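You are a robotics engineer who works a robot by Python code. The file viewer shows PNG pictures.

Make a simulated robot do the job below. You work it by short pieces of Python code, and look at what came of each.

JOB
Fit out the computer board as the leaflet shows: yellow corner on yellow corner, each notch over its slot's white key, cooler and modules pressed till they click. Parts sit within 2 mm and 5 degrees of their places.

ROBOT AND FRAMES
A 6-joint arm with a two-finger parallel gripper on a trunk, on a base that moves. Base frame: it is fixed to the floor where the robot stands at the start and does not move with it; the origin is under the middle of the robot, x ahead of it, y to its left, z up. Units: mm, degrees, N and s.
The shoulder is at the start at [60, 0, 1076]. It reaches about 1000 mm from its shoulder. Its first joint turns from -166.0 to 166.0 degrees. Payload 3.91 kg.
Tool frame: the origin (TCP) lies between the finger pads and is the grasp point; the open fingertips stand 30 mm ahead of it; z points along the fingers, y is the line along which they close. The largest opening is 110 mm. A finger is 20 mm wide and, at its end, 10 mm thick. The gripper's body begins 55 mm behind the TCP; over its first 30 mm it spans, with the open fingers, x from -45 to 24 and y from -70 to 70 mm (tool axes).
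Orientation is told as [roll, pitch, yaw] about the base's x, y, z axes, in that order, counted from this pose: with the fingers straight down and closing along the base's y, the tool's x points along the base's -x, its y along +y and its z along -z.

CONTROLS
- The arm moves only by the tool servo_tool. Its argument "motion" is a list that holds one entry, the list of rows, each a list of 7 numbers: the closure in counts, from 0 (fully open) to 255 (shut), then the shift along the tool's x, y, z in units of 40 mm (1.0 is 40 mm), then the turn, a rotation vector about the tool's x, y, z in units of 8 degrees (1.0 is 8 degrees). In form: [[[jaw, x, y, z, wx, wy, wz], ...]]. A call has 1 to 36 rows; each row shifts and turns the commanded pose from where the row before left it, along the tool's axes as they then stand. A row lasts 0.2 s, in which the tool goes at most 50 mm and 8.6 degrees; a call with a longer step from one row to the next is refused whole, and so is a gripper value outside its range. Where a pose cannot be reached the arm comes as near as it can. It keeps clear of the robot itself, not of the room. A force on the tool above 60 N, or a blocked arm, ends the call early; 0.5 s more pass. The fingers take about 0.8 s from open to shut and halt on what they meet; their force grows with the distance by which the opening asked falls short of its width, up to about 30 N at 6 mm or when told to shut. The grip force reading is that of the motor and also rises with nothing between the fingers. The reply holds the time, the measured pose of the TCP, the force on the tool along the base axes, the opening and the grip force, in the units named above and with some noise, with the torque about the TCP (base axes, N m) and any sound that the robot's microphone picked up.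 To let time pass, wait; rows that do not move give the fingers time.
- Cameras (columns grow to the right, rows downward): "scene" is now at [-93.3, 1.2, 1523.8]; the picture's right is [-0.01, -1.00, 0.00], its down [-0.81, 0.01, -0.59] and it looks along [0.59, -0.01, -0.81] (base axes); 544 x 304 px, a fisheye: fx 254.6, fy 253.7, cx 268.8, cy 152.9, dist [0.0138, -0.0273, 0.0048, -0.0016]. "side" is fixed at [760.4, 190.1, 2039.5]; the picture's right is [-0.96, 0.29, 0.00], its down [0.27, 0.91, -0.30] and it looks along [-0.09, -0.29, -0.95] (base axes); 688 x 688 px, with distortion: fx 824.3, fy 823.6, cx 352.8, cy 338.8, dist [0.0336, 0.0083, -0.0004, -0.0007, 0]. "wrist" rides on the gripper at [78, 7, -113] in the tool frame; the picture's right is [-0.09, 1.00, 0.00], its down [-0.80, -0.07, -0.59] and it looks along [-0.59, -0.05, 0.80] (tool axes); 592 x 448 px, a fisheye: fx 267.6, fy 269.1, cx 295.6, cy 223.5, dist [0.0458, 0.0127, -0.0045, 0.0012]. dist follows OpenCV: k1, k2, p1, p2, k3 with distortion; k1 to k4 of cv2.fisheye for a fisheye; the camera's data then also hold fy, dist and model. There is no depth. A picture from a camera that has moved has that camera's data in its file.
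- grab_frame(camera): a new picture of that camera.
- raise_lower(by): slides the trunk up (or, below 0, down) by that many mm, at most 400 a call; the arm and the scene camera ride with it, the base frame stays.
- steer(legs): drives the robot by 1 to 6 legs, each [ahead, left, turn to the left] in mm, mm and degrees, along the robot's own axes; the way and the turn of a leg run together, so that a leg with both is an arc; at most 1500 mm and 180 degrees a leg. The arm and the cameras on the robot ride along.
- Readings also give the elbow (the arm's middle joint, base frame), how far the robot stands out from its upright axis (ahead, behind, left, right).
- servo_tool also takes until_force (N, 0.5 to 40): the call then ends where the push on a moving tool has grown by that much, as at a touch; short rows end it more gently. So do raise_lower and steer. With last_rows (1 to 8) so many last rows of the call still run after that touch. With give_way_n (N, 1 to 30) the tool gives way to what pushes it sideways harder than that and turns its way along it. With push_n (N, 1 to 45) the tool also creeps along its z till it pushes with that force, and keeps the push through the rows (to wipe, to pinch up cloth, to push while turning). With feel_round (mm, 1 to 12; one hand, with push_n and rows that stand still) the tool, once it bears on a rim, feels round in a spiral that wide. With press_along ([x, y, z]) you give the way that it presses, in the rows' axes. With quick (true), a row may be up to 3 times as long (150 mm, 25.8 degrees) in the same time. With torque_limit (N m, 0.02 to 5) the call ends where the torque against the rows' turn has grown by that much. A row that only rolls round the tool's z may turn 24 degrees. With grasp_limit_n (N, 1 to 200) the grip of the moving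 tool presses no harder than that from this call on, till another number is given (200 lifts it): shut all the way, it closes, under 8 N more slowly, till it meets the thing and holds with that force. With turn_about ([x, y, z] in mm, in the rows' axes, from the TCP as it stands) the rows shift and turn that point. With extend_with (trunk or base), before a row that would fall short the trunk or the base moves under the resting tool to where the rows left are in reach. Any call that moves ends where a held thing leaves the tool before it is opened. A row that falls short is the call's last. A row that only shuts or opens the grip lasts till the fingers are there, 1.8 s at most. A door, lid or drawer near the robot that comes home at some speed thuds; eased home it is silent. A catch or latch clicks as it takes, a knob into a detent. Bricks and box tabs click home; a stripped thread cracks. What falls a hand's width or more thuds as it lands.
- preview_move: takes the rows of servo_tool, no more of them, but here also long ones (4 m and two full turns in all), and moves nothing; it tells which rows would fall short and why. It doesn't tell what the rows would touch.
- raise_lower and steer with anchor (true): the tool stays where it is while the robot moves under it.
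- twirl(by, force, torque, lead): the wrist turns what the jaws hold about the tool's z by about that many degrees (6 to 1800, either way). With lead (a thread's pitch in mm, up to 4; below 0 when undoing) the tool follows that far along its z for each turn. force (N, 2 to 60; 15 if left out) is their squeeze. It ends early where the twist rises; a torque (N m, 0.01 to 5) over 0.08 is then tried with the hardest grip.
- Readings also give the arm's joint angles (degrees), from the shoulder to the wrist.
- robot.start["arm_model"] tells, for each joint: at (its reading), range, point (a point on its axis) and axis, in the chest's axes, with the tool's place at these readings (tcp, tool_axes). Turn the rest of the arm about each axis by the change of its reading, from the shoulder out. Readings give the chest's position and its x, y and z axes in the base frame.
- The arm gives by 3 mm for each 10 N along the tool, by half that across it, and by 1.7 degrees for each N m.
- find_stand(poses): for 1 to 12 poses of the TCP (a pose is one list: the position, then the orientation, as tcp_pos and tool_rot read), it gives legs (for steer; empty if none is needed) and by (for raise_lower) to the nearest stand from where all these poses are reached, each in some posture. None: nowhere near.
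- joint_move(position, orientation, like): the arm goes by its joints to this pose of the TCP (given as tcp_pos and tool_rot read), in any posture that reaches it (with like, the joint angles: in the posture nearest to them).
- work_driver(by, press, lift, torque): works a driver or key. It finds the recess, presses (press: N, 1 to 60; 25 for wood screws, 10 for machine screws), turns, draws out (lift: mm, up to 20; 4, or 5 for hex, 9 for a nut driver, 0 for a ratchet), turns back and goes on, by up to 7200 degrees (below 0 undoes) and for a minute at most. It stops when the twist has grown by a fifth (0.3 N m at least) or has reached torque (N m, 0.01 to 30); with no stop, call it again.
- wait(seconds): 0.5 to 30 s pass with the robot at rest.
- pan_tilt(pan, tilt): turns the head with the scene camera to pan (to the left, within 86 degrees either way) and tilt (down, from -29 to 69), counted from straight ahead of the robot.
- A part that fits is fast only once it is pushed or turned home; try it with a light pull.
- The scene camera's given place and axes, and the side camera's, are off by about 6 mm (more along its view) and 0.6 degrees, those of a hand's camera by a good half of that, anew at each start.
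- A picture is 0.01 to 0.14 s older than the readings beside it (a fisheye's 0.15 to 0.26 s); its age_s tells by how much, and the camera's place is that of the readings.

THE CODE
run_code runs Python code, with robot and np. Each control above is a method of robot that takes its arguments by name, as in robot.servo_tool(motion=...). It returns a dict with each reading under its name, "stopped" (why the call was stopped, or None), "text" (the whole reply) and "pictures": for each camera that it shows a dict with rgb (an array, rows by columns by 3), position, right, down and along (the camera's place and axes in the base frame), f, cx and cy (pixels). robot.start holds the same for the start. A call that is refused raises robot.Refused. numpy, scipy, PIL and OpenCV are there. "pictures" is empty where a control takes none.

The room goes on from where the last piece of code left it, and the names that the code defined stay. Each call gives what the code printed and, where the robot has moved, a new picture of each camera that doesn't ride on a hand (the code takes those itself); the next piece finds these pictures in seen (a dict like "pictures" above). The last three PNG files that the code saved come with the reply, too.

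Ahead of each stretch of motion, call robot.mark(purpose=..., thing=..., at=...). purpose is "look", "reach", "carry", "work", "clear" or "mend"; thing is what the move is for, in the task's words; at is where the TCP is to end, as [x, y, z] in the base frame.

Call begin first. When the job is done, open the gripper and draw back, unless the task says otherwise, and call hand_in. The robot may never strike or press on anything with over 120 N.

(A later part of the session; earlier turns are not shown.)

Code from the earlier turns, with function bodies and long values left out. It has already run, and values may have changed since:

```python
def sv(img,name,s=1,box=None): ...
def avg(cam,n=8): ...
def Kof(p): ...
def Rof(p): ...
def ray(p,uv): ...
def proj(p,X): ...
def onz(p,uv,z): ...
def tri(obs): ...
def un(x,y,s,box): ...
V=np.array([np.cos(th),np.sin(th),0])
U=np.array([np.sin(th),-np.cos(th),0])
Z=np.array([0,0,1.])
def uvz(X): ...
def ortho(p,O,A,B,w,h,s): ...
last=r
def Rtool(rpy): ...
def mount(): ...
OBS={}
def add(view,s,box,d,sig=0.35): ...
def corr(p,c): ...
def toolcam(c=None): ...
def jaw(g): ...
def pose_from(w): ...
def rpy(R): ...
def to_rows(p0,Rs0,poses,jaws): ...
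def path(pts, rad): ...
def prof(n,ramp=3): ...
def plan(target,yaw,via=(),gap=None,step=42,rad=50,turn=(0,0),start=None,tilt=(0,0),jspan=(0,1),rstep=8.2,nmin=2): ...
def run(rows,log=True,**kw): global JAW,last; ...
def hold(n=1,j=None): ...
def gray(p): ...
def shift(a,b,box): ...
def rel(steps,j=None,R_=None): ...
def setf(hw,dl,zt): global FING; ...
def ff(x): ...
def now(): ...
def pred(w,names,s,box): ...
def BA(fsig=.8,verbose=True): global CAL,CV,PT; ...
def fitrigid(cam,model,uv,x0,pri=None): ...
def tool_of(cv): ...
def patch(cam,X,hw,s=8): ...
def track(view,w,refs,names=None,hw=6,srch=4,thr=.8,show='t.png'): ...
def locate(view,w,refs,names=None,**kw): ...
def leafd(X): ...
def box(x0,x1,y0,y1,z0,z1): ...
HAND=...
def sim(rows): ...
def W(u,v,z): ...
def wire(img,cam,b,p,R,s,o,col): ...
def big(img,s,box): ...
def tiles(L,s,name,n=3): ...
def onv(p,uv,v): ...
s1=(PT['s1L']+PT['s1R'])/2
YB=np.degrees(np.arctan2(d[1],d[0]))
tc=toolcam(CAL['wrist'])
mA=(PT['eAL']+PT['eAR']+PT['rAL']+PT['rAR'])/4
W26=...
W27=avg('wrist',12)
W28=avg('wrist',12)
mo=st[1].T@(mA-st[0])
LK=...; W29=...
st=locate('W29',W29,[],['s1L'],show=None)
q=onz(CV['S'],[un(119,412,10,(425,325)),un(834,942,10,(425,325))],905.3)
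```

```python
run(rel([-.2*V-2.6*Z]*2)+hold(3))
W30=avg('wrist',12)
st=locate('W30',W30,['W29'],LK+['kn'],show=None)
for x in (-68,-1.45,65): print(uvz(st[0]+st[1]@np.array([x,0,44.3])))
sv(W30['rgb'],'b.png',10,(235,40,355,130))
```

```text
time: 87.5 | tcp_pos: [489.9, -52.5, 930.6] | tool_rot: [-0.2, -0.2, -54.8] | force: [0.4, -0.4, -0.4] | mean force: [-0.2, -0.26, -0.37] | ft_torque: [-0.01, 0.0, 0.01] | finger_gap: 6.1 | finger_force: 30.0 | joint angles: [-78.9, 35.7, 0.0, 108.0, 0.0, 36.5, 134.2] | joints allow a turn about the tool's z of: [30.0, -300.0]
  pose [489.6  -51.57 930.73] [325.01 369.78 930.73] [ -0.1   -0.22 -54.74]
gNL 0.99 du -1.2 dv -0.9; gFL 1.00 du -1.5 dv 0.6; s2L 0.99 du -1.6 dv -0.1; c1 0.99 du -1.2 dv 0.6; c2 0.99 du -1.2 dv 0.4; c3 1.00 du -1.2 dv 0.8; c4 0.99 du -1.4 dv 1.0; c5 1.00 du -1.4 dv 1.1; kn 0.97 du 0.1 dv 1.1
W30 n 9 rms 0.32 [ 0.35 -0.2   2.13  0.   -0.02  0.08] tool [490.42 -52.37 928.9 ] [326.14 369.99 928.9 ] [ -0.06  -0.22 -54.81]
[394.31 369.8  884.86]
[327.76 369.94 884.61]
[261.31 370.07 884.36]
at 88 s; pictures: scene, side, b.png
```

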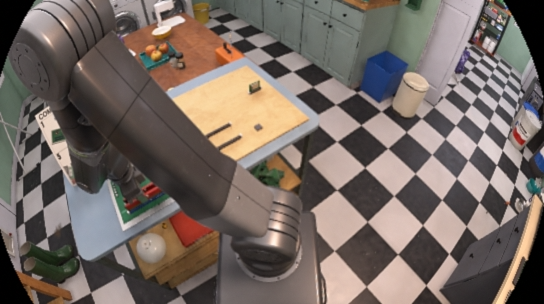

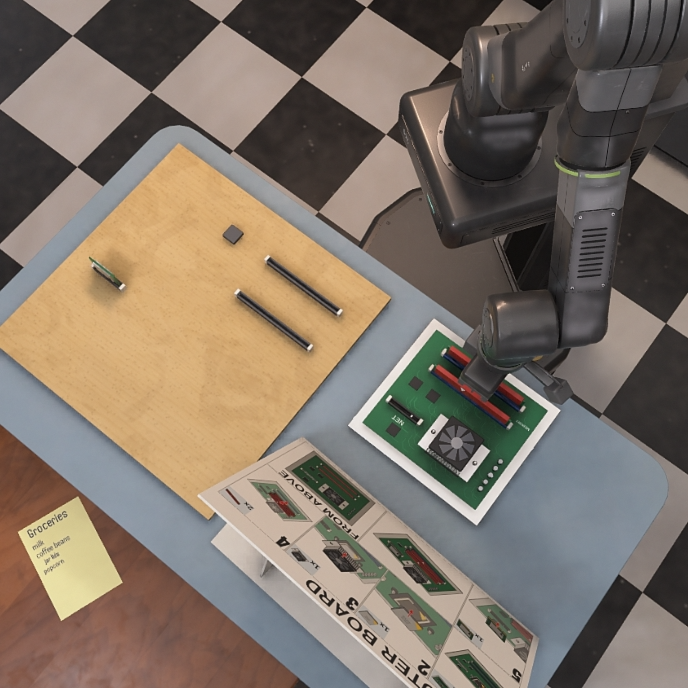

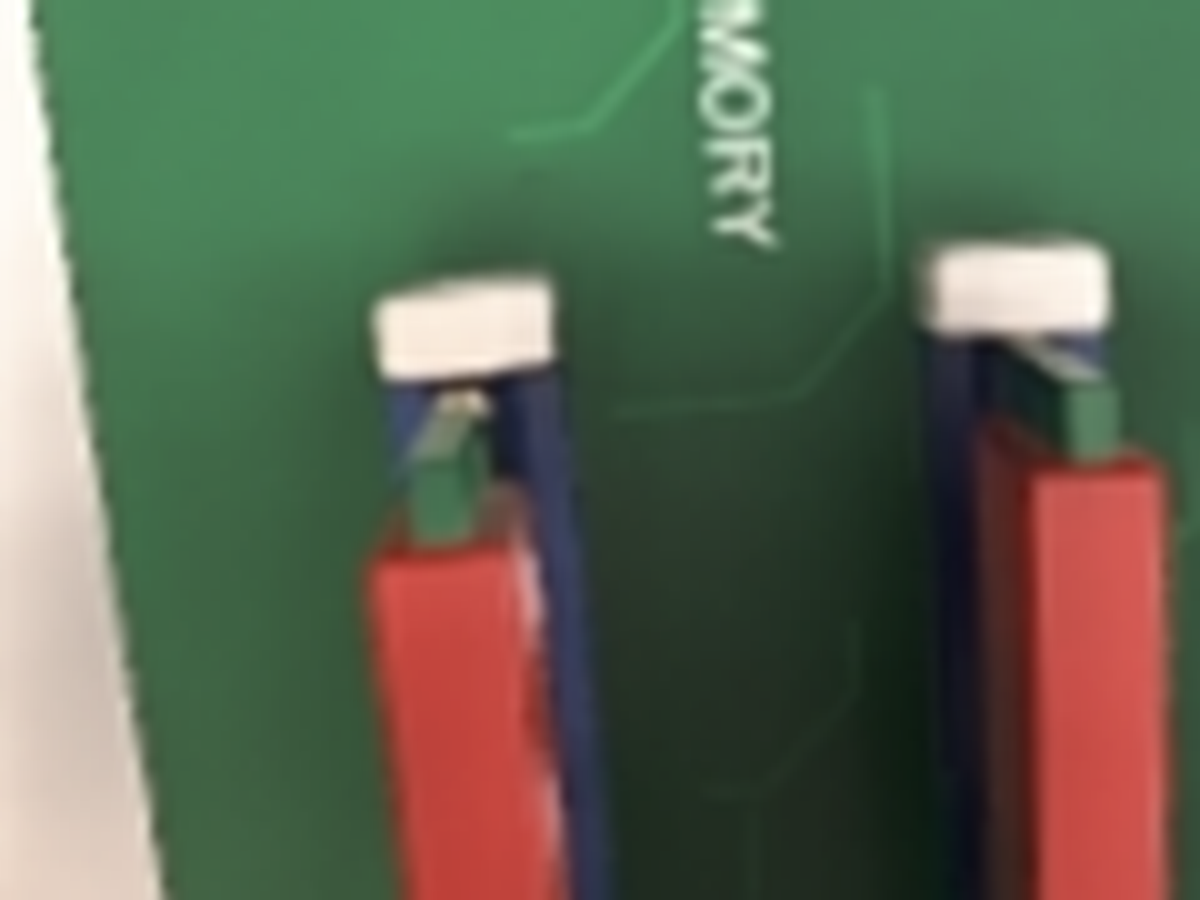

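```python
robot.mark(purpose='work',thing='second memory module',at=[490.4,-52.2,918.3])
run(rel([-.2*U+.1*V-Z]+[[0,0,-1]]*24),until_force=26)
W31=avg('wrist',12)
st=locate('W31',W31,['W30'],LK+['kn'],show=None)
for x in (-68,-1.45,65): print(uvz(st[0]+st[1]@np.array([x,0,44.3])))
sv(W31['rgb'],'b.png',10,(235,40,365,130)); sv(W31['rgb'],'a.png',2)
```

```text
time: 92.4 | tcp_pos: [489.7, -51.7, 919.2] | tool_rot: [-0.1, -0.2, -54.8] | force: [1.2, -3.4, 0.6] | ft_torque: [0.08, 0.11, 0.02] | finger_gap: 6.1 | finger_force: 30.0 | joint angles: [-78.9, 37.2, 0.0, 108.2, -0.1, 34.7, 134.3] | joints allow a turn about the tool's z of: [30.0, -300.0] | heard: snap | stopped in row 22: the force on the tool changed by as much as was asked; the commanded pose now lies on the row's line, as far along as the tool got
  pose [489.27 -51.38 919.23] [324.66 369.62 919.23] [ -0.18  -0.21 -54.9 ]
gNL 1.00 du -1.2 dv -1.0; gFL 1.00 du -1.0 dv -0.5; s2L 0.99 du -1.6 dv -0.5; c1 0.99 du -1.0 dv 0.0; c2 0.99 du -1.0 dv -0.2; c3 0.99 du -1.0 dv 0.0; c4 0.99 du -1.0 dv 0.2; c5 0.99 du -1.0 dv 0.2; kn 0.97 du -0.2 dv -0.1
W31 n 9 rms 0.38 [ 0.58  0.12  1.42 -0.02  0.07  0.  ] tool [490.43 -51.86 918.19] [325.72 370.29 918.19] [ -0.12  -0.24 -54.86]
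[393.91 370.01 874.17]
[327.36 370.19 873.9 ]
[260.91 370.38 873.62]
at 92 s; pictures: scene, side, b.png, a.png
```

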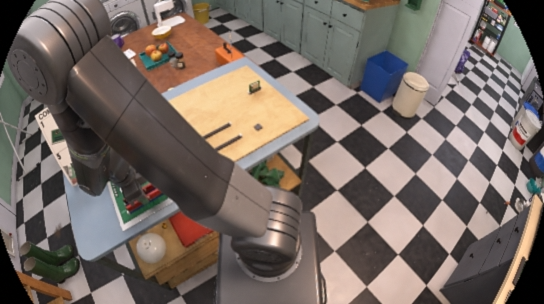

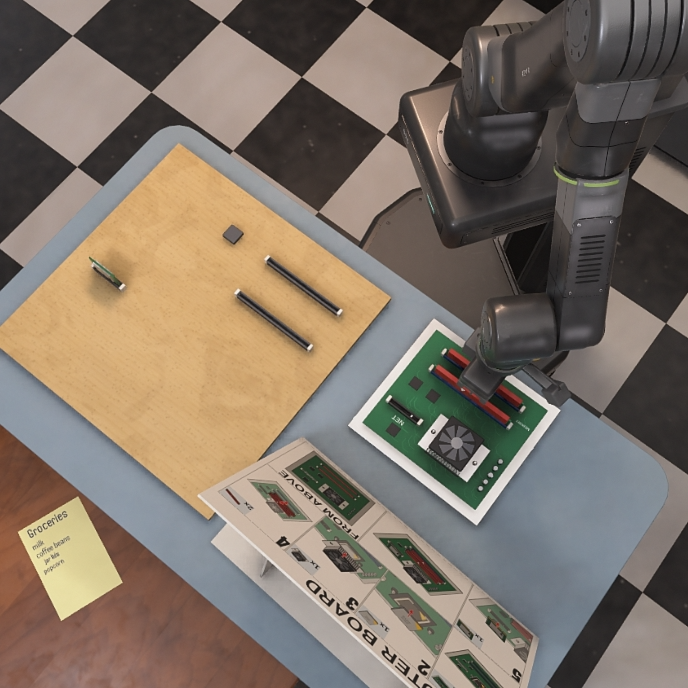

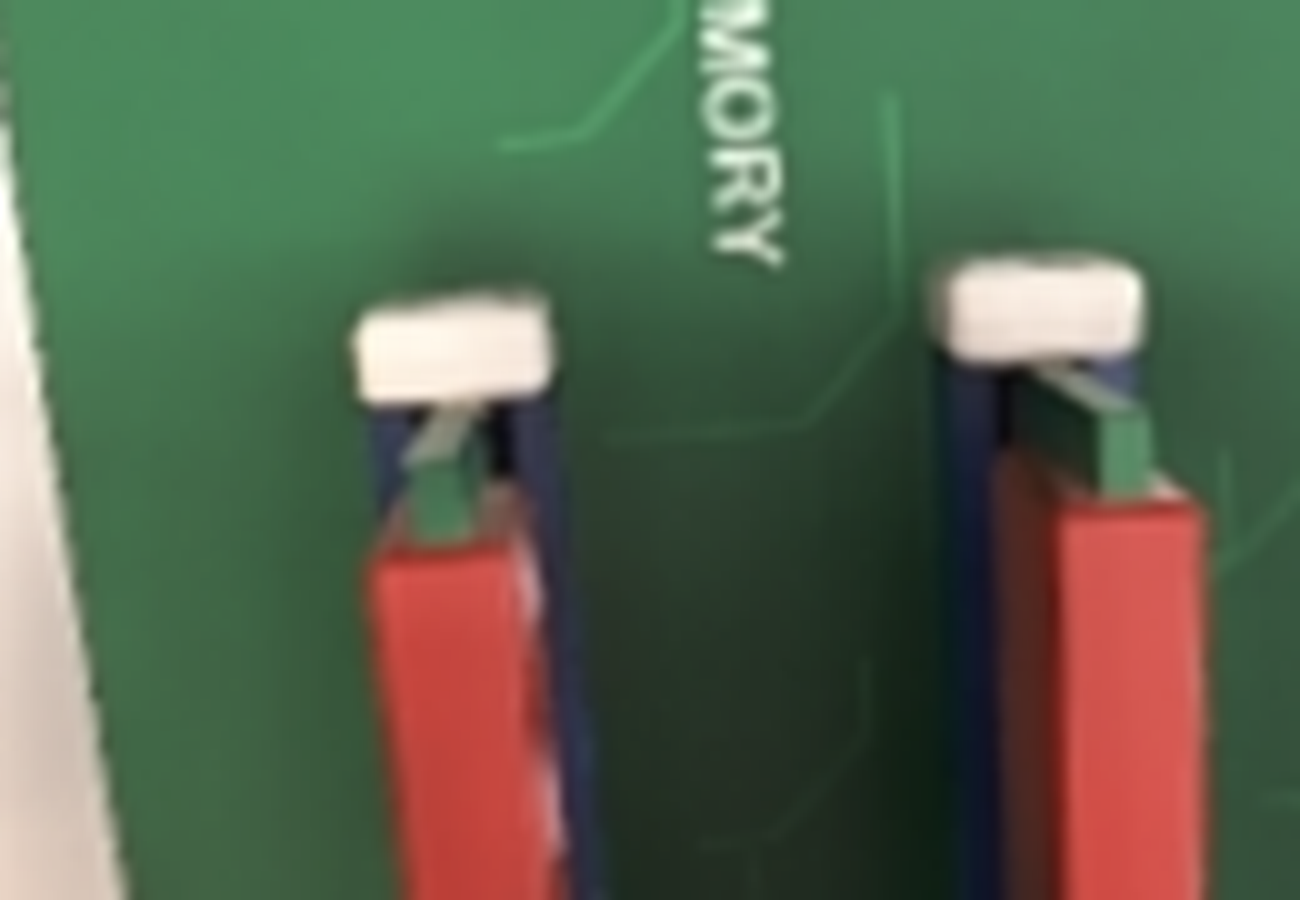

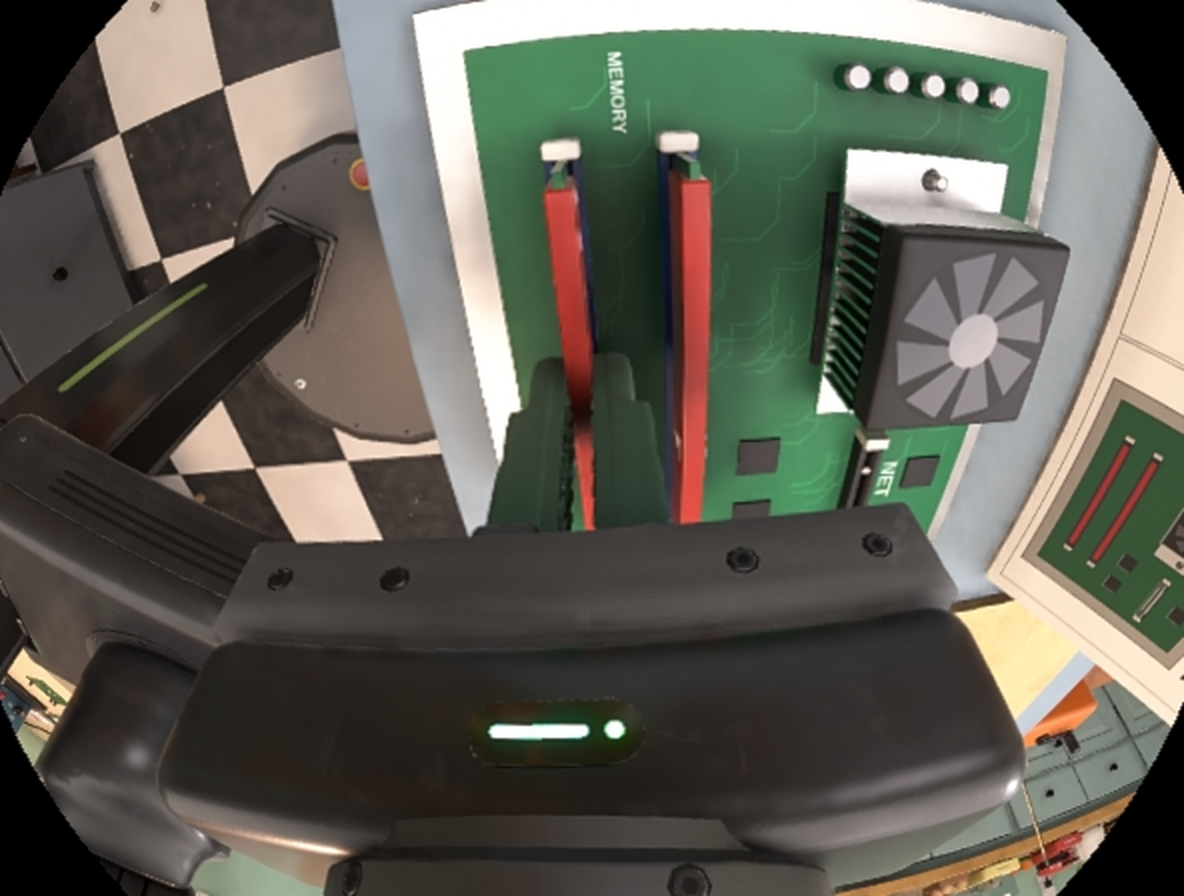

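```python
z0=st[0][2]
run(rel([[0,0,.7]]*3)+hold(3))
W32=avg('wrist',8)
st=locate('W32',W32,['W31'],LK+['kn'],show=None); print('rise',st[0][2]-z0)
print(uvz(PT['cardL']),uvz(PT['cardR']),uvz(PT['hNL']),uvz(PT['nL']),uvz(PT['nR']),uvz(PT['kn']))
vc=uvz(PT['cardL'])[1]
C32=avg('scene',16)
ims=[ortho(CV['W4'],W(830,vc+3.2,920),U,-Z,75,55,8),ortho(CV['W2'],W(830,vc+3.2,920),U,-Z,75,55,8),ortho(CV['S'],W(830,vc+3.2,920),U,-Z,75,55,8),ortho(corr(C32,CAL['scene']),W(830,vc-3.2,920),U,-Z,75,55,8)]
sv(np.vstack([np.hstack(ims[:2]),np.hstack(ims[2:])]),'a.png')
```

```text
time: 93.6 | tcp_pos: [489.6, -51.7, 919.2] | tool_rot: [0.0, -0.2, -54.9] | force: [0.7, -0.3, -5.8] | mean force: [0.07, -0.07, -5.88] | ft_torque: [0.01, -0.04, -0.02] | finger_gap: 6.1 | finger_force: 30.1 | joint angles: [-79.0, 37.1, 0.0, 108.4, -0.2, 34.5, 134.4] | joints allow a turn about the tool's z of: [30.0, -300.0]
  pose [489.16 -51.46 919.31] [324.66 369.49 919.31] [ -0.07  -0.21 -54.9 ]
gNL 1.00 du -1.2 dv -1.1; gFL 1.00 du -1.0 dv -0.6; s2L 1.00 du -1.6 dv -0.5; c1 1.00 du -1.0 dv -0.1; c2 1.00 du -1.0 dv -0.4; c3 1.00 du -1.0 dv 0.0; c4 0.99 du -1.1 dv 0.1; c5 0.99 du -1.1 dv 0.1; kn 0.98 du -0.6 dv -0.2
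W32 n 9 rms 0.38 [ 0.57  0.15  1.28 -0.05  0.07  0.03] tool [490.29 -51.95 918.44] [325.71 370.13 918.44] [ -0.    -0.27 -54.88]
rise 0.25316156149574454
[840.58 585.09 914.73] [890.42 585.1  914.72] [836.73 585.01 881.63] [361.8  475.86 884.1 ] [416.99 475.89 884.31] [376.17 475.72 880.88]
at 94 s; pictures: scene, side, a.png
```

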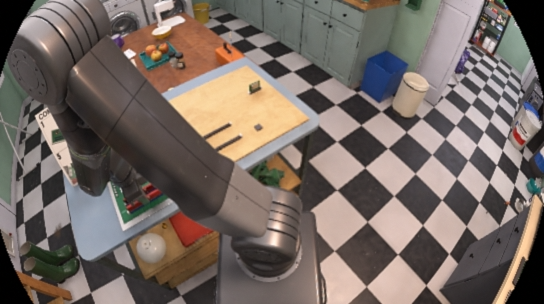

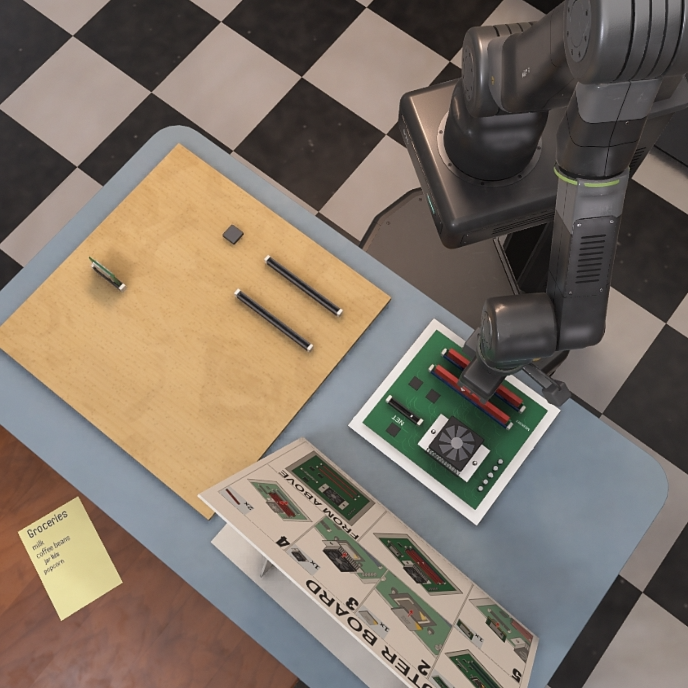

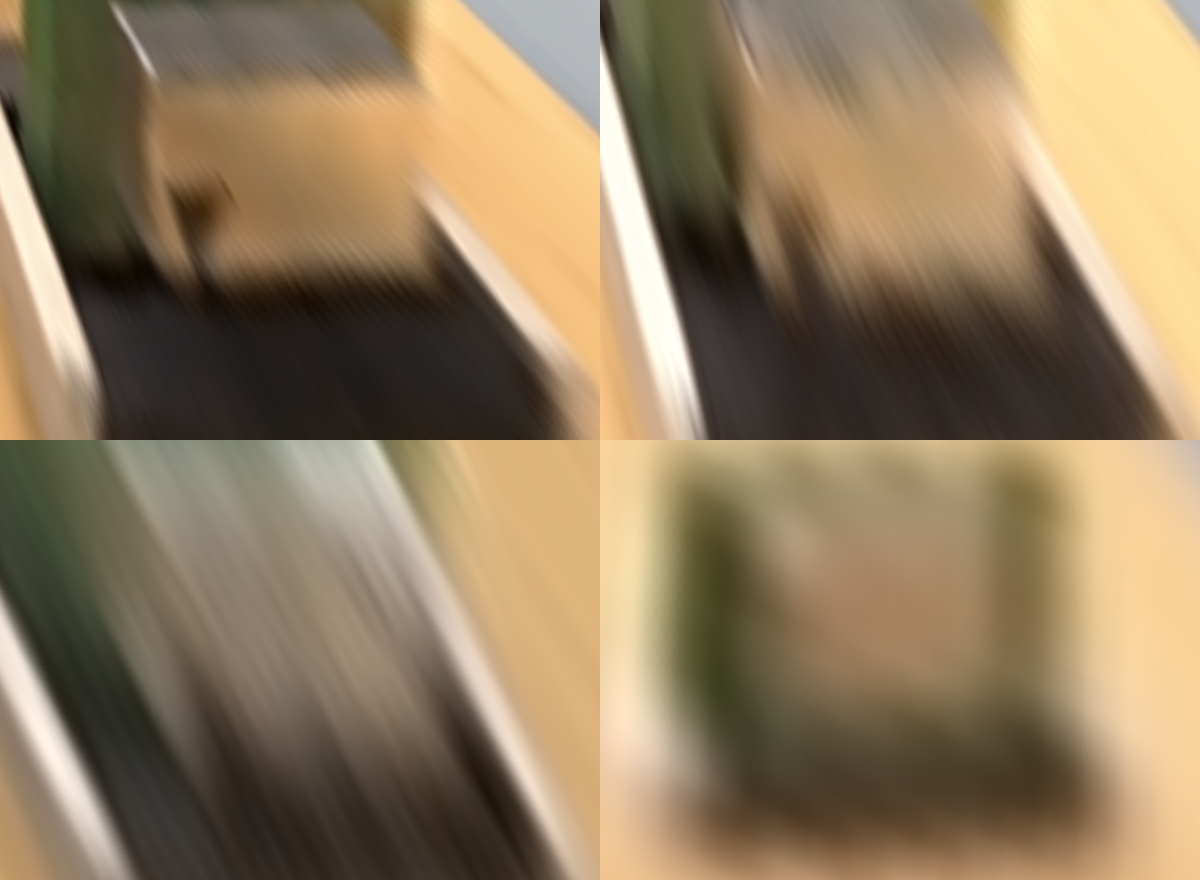

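```python
p,R=now()
robot.mark(purpose='clear',thing='second memory module',at=[float(p[0]),float(p[1]),float(p[2])])
run(hold(1,jaw(17)))
p,R=now(); mN=(PT['cardL']+PT['cardR'])/2
robot.mark(purpose='reach',thing='net module',at=[float(mN[0]),float(mN[1]),920])
rows=plan([mN[0],mN[1],955],-54.7,via=[[p[0],p[1],985],[mN[0],mN[1],988]],rad=[42,31],turn=(35,20),step=44,gap=22,jspan=(.2,.5))
print(len(rows),robot.preview_move(motion=[rows])['text'])
run(rows+hold(3,rows[-1][0]))
W33=avg('wrist',12); S33=avg('side')
sv(W33['rgb'],'a.png',8,(230,110,350,245)); sv(S33['rgb'],'b.png',5,(340,310,570,530))
pred(W33,['cardL','cardR','hNL'],8,(230,110))
```

```text
time: 95.5 | tcp_pos: [489.4, -51.9, 919.4] | tool_rot: [0.0, -0.2, -54.9] | force: [0.2, 0.8, -0.1] | mean force: [0.07, -0.1, -0.12] | ft_torque: [0.02, 0.02, 0.02] | finger_gap: 17.0 | finger_force: 0.0 | joint angles: [-79.0, 37.1, 0.0, 108.4, -0.3, 34.6, 134.5] | joints allow a turn about the tool's z of: [30.0, -300.0]
  pose [490.07 -51.98 918.93] [325.61 369.93 918.93] [  0.1   -0.23 -54.88]
18 every row is in reach
time: 100.3 | tcp_pos: [978.2, -368.9, 957.9] | tool_rot: [0.1, 0.2, -54.8] | force: [0.3, 0.1, -0.6] | mean force: [-0.1, 0.17, -0.28] | ft_torque: [0.0, -0.02, -0.01] | finger_gap: 22.7 | finger_force: 0.0 | joint angles: [-9.9, 54.1, 0.0, 62.4, 0.2, 63.3, 65.0] | joints allow a turn about the tool's z of: [100.0, -230.0]
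  pose [ 978.1  -370.86  958.42] [867.87 583.96 958.42] [  0.18   0.06 -54.7 ]
cardL [477. 252.]; cardR [533. 802.]; hNL [478.  94.];
at 100 s; pictures: scene, side, a.png, b.png
```

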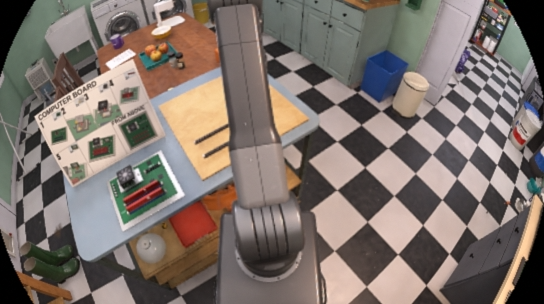

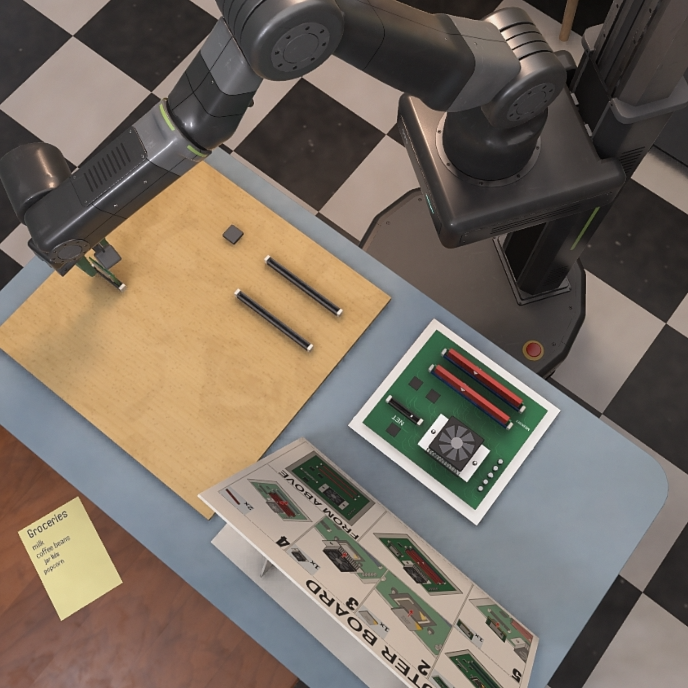

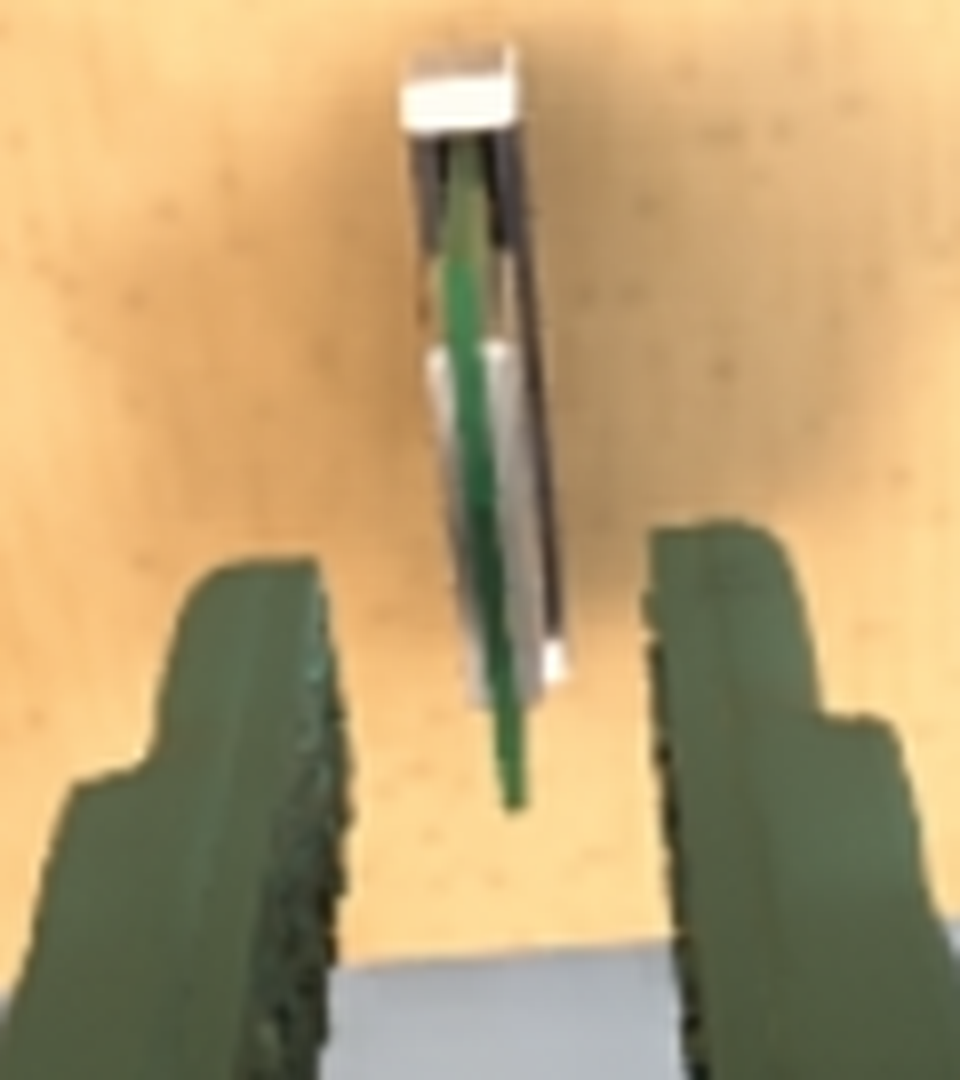

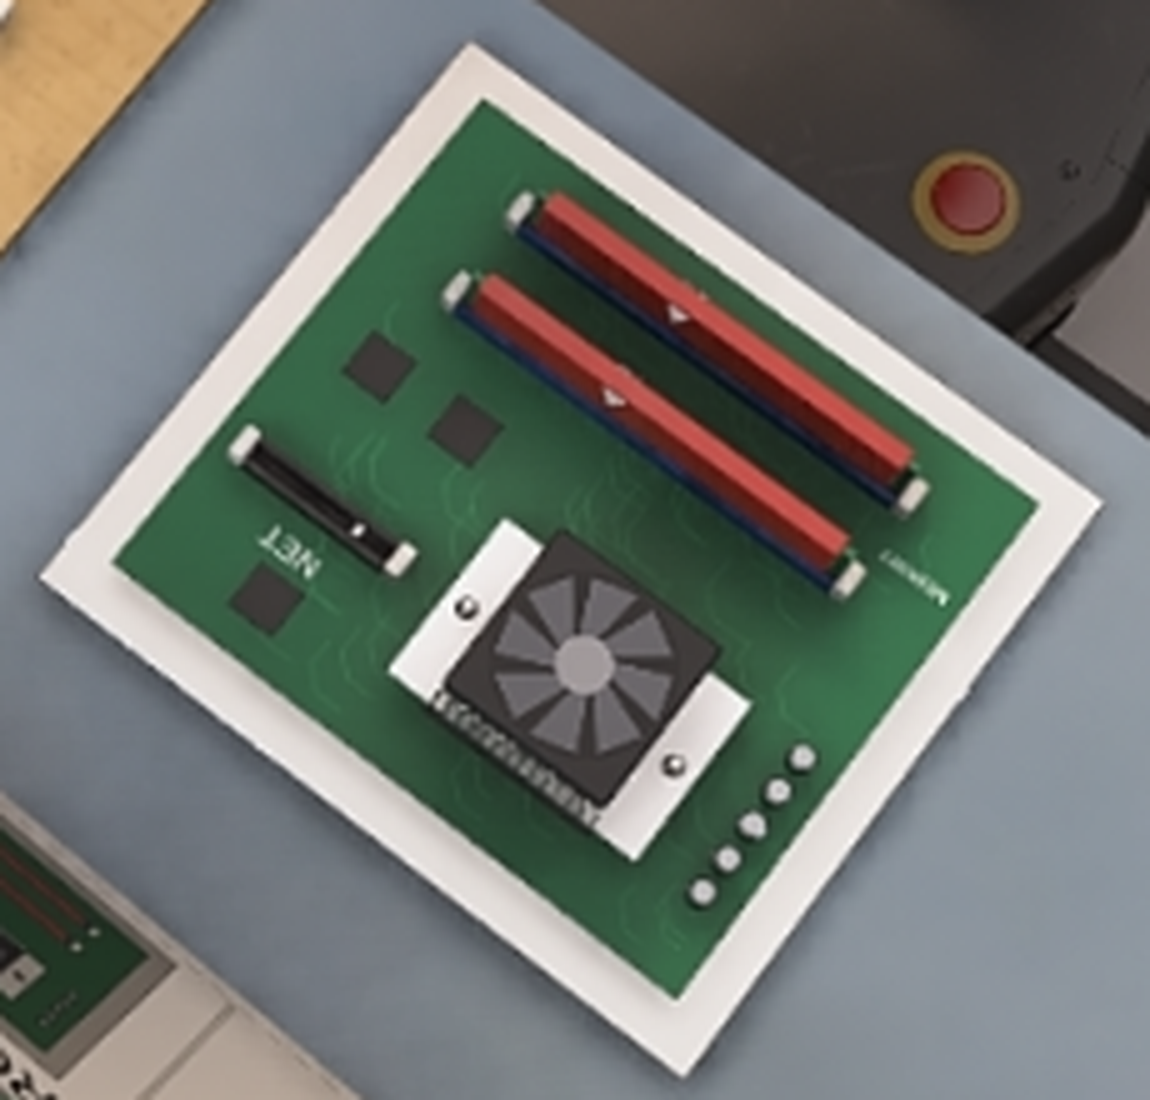

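```python
add('W33',8,(230,110),{'hNL':(459,104),'cardL':(457,262),'cardR':(515,813)})
st=locate('W33',W33,[],['hNL'],show=None)
run(plan([mN[0],mN[1],921],-54.7,step=13,start=st)+hold(3))
W34=avg('wrist',12)
st=locate('W34',W34,['W33'],['hNL','cardL','cardR'],show=None,hw=4)
print(st[1].T@(mN-st[0]))
sv(W34['rgb'],'a.png',8,(230,125,350,260))
```

```text
W33 n 3 rms 0.12 [ 1.42 -0.72  0.03  0.05  0.05  0.02] tool [ 979.1  -369.51  957.9 ] [867.35 585.56 957.9 ] [  0.23   0.1  -54.68]
time: 102.2 | tcp_pos: [977.8, -367.9, 919.4] | tool_rot: [-0.2, -0.4, -54.8] | force: [-0.6, 0.0, -0.1] | mean force: [0.04, 0.23, -0.06] | ft_torque: [0.02, 0.01, -0.03] | finger_gap: 22.7 | finger_force: 0.1 | joint angles: [-10.2, 57.0, 0.0, 63.6, -0.4, 59.2, 65.7] | joints allow a turn about the tool's z of: [100.0, -230.0]
  pose [ 975.82 -367.39  920.1 ] [863.72 584.11 920.1 ] [ -0.18  -0.35 -54.8 ]
hNL 0.99 du -0.4 dv -0.8; cardL 0.87 du -3.6 dv -0.1; cardR 0.99 du 0.0 dv -0.8
W34 n 3 rms 2.49 [ 0.52  0.26  0.6   0.02  0.05 -0.  ] tool [ 976.64 -367.52  919.74] [864.31 584.7  919.74] [ -0.14  -0.33 -54.76]
[-1.17  0.41  5.02]
at 102 s; pictures: scene, side, a.png
```

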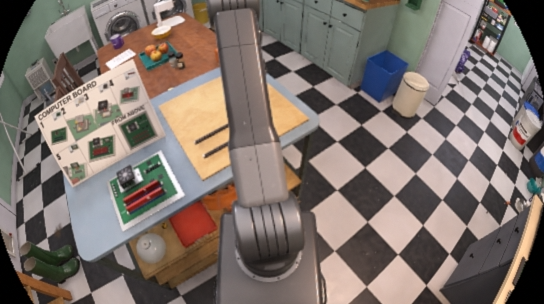

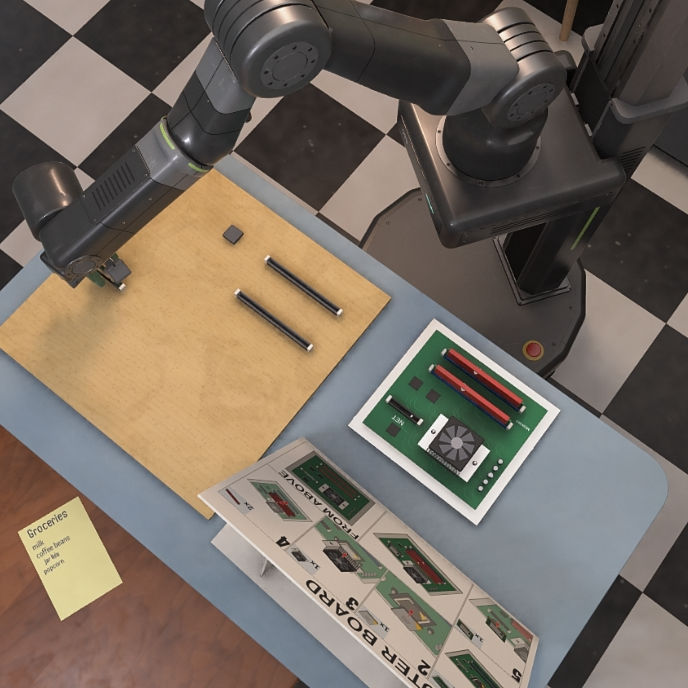

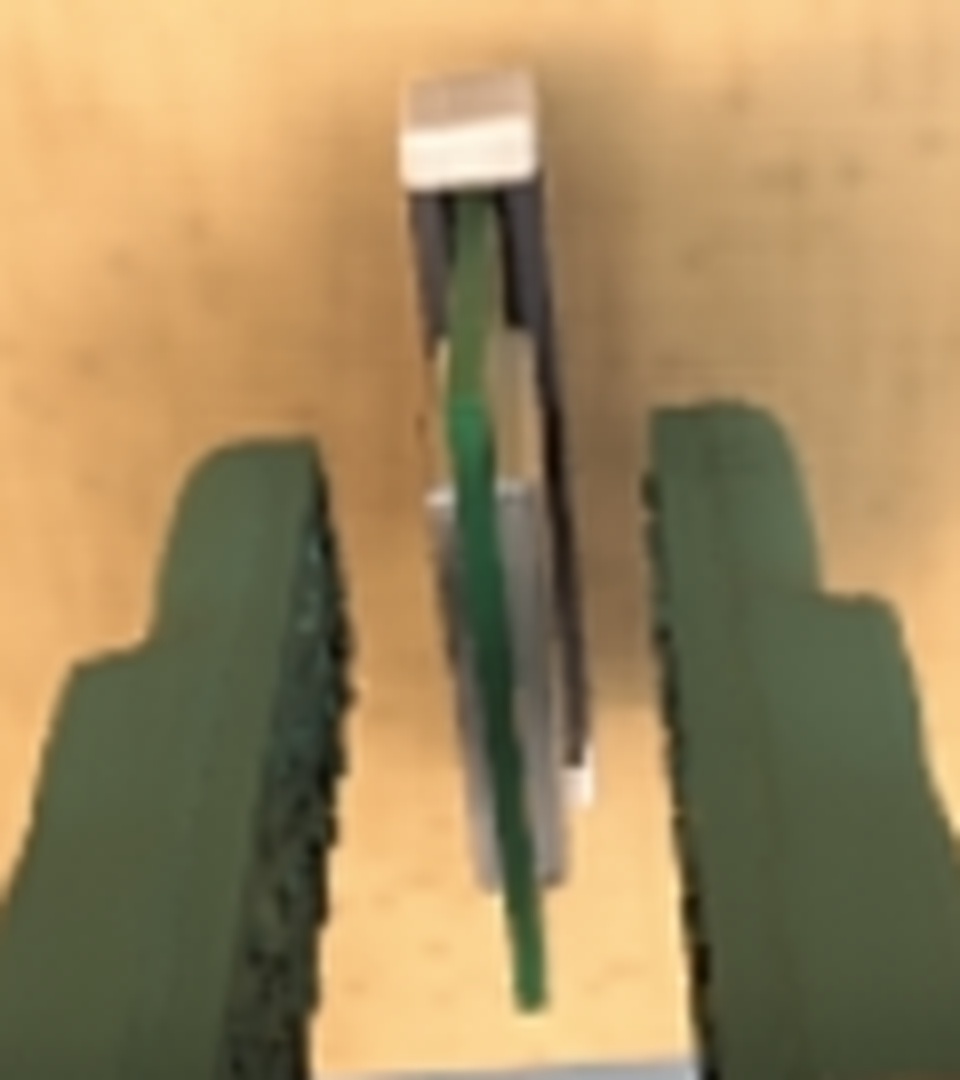

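```python
add('W34',8,(230,125),{'hNL':(469,156),'cardL':(465,400),'cardR':(532,1013)})
st=locate('W34',W34,[],['hNL'],show=None)
run(hold(3,255))
W35=avg('wrist',12)
st=locate('W35',W35,['W34'],['hNL'],show=None); mo=st[1].T@(mN-st[0]); print(mo,rpy(st[1]))
if 3<last['finger_gap']<10:
    sn=(PT['nL']+PT['nR'])/2
    p,R=now(); t=sn+mo[0]*U
    robot.mark(purpose='carry',thing='net module',at=[float(t[0]),float(t[1]),924])
    rows=plan([t[0],t[1],944],YB,via=[[p[0],p[1],992],[t[0],t[1],992]],rad=[48,42],turn=(35,35),step=42)
    print(len(rows),min(round(leafd(HAND@R.T+p)) for p,R in sim(rows)),robot.preview_move(motion=[rows])['text'])
    run(rows+hold(3))
    W36=avg('wrist',12); S36=avg('side')
    st=locate('W36',W36,['W13'],['gNR','gFR','s1R','s2R','nL'],thr=.7)
    sv(W36['rgb'],'a.png',2); sv(W36['rgb'],'b.png',8,(230,115,350,260)); sv(S36['rgb'],'c.png',12,(370,365,450,445))
```

```text
W34 n 3 rms 0.13 [ 0.44 -0.    0.23  0.01  0.04 -0.02] tool [ 976.34 -367.22  919.9 ] [863.89 584.62 919.9 ] [ -0.16  -0.34 -54.76]
time: 103.4 | tcp_pos: [977.9, -367.4, 919.7] | tool_rot: [-0.2, -0.4, -54.8] | force: [0.1, 0.1, -0.8] | mean force: [0.1, 0.17, 0.09] | ft_torque: [0.02, -0.03, 0.03] | finger_gap: 5.8 | finger_force: 29.6 | joint angles: [-10.3, 57.0, 0.0, 63.6, -0.4, 59.3, 65.7] | joints allow a turn about the tool's z of: [100.0, -230.0]
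  pose [ 975.94 -366.89  920.37] [863.39 584.49 920.37] [ -0.2   -0.33 -54.77]
hNL 0.99 du 0.0 dv -0.5
W35 n 1 rms 0.03 [ 0.42 -0.03 -0.    0.    0.02  0.01] tool [ 976.33 -366.63  920.34] [863.4  584.96 920.34] [ -0.18  -0.33 -54.76]
[-2.07  0.16  5.63] [ -0.18  -0.33 -54.76]
17 83 every row is in reach
time: 108.3 | tcp_pos: [611.7, -40.7, 945.3] | tool_rot: [-0.2, 0.2, -54.8] | force: [1.5, 0.3, -1.0] | mean force: [0.18, 0.0, -0.18] | ft_torque: [0.0, -0.01, 0.0] | finger_gap: 5.8 | finger_force: 30.0 | joint angles: [-63.3, 38.8, 0.0, 96.4, 0.4, 44.6, 118.3] | joints allow a turn about the tool's z of: [50.0, -290.0]
  pose [610.81 -41.41 946.83] [386.76 474.57 946.83] [ -0.05   0.23 -54.82]
gNR 0.98 du -0.1 dv -1.4; gFR 0.99 du 0.1 dv -0.4; s1R 0.83 du 0.8 dv -1.0; s2R 0.78 du 0.5 dv 0.1; nL 0.96 du 0.0 dv -0.9
W36 n 5 rms 0.48 [ 0.49 -0.21  0.23  0.01  0.02  0.06] tool [611.25 -41.1  946.5 ] [386.76 475.11 946.5 ] [  0.     0.24 -54.86]
at 108 s; pictures: scene, side, a.png, b.png, c.png
```

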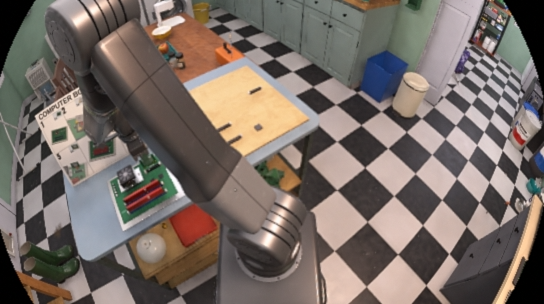

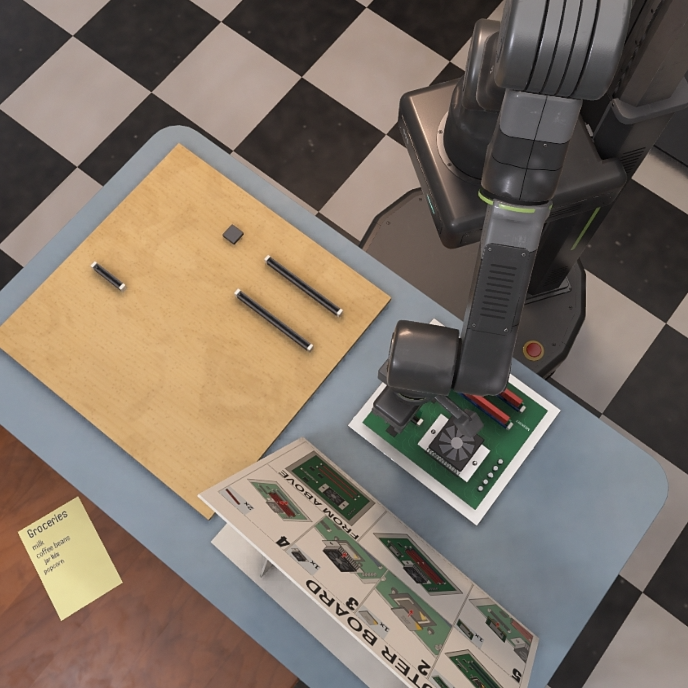

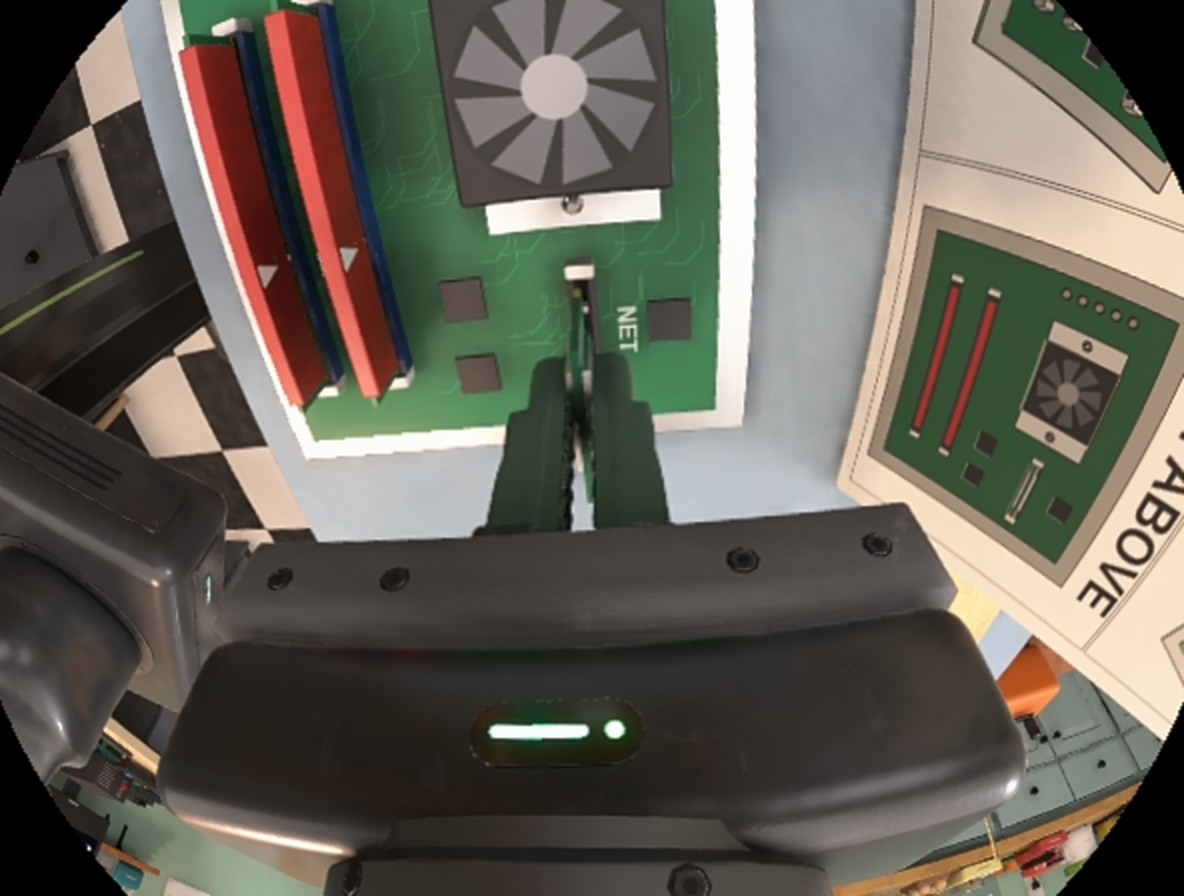

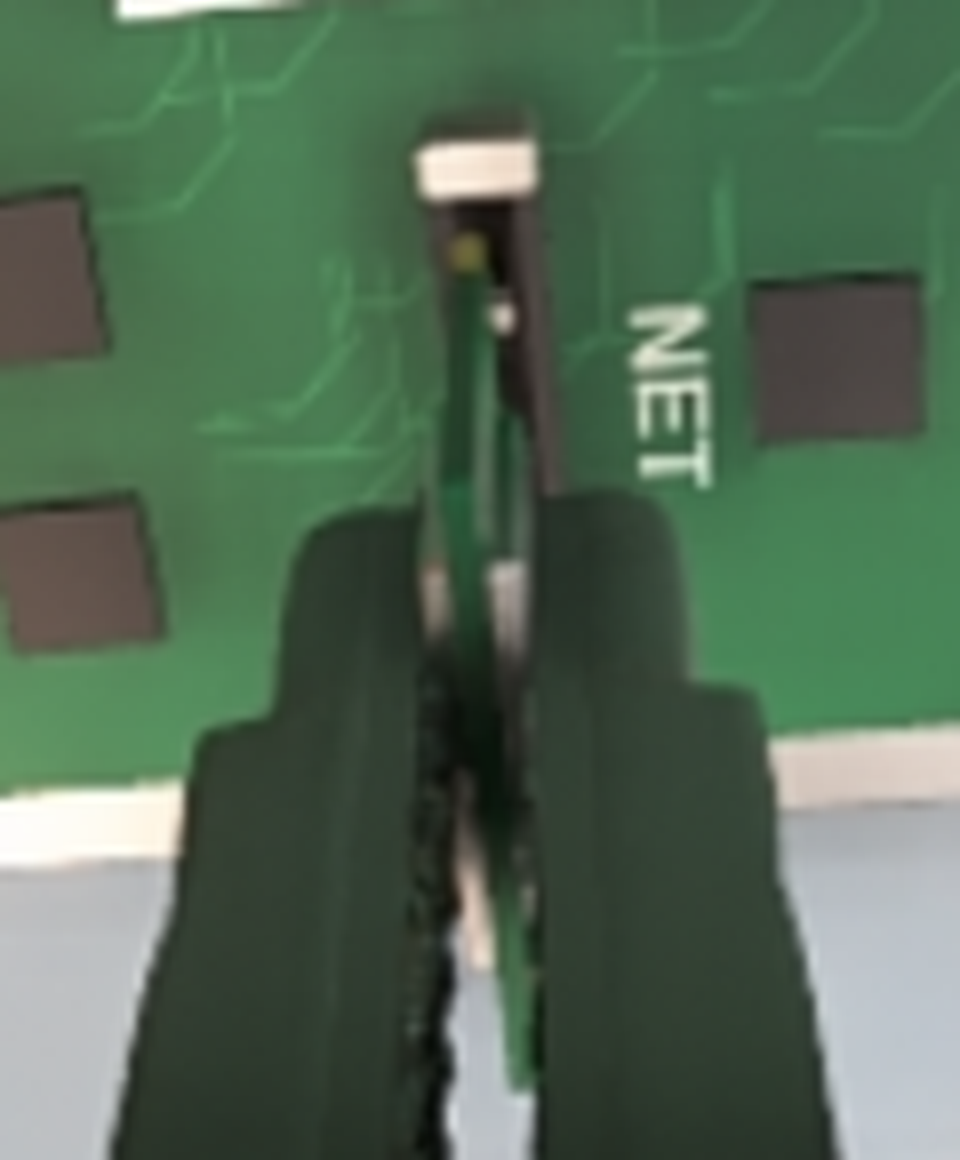

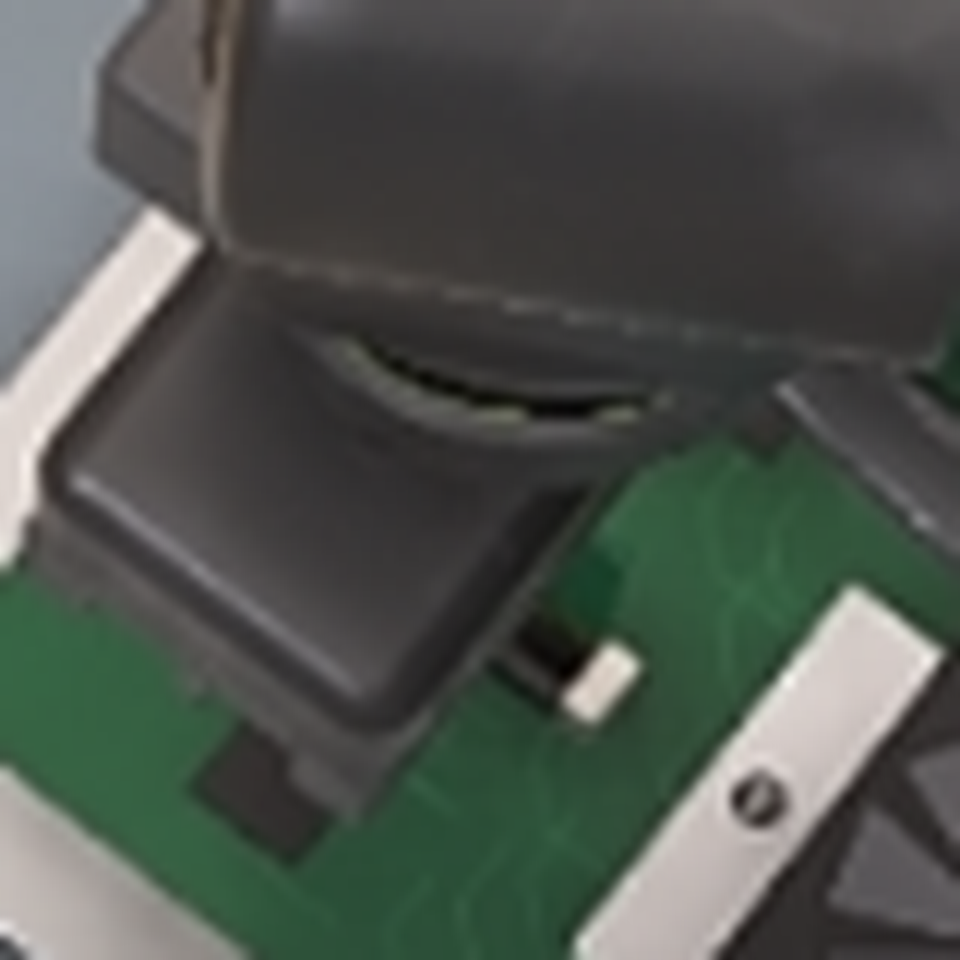

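```python
for k in ['s1R','s2R']: del OBS[('W36',k)]
add('W36',8,(230,115),{'nL':(477,170)},.25)
add('W36',2,(0,0),{'q2':(463,301),'q1':(478,374.5),'q3':(669.5,320.5),'pR':(571,205)},.5)
st=locate('W36',W36,[],['nL'],show=None)
a=onz(tc,un(456,484,8,(230,115)),5.5)[0]; b=onz(tc,un(524,1093,8,(230,115)),5.7)[0]; print(a,b)
for z in (48,50,52): print(onz(tc,un(467,233,8,(230,115)),z))
cb=np.array([-2.,0,50])
print([uvz(st[0]+st[1]@(cb+[x,0,0])) for x in (25,0,-25)],uvz(sn))
C36=avg('scene',16)
sv(ortho(corr(C36,CAL['scene']),W(345,472,955),U,-Z,90,90,8),'a.png')
```

```text
W36 n 7 rms 0.39 [ 0.89 -0.38  0.9   0.02 -0.01  0.02] tool [611.65 -41.15 945.86] [387.03 475.41 945.86] [ -0.04   0.25 -54.85]
[23.22  0.01  5.5 ] [-26.53  -0.18   5.7 ]
[[24.5  -0.16 48.  ]]
[[23.81 -0.27 50.  ]]
[[23.12 -0.39 52.  ]]
[array([363.81, 475.43, 895.96]), array([388.81, 475.36, 895.85]), array([413.81, 475.3 , 895.74])] [389.4  475.88 884.2 ]
at 108 s; pictures: a.png
```

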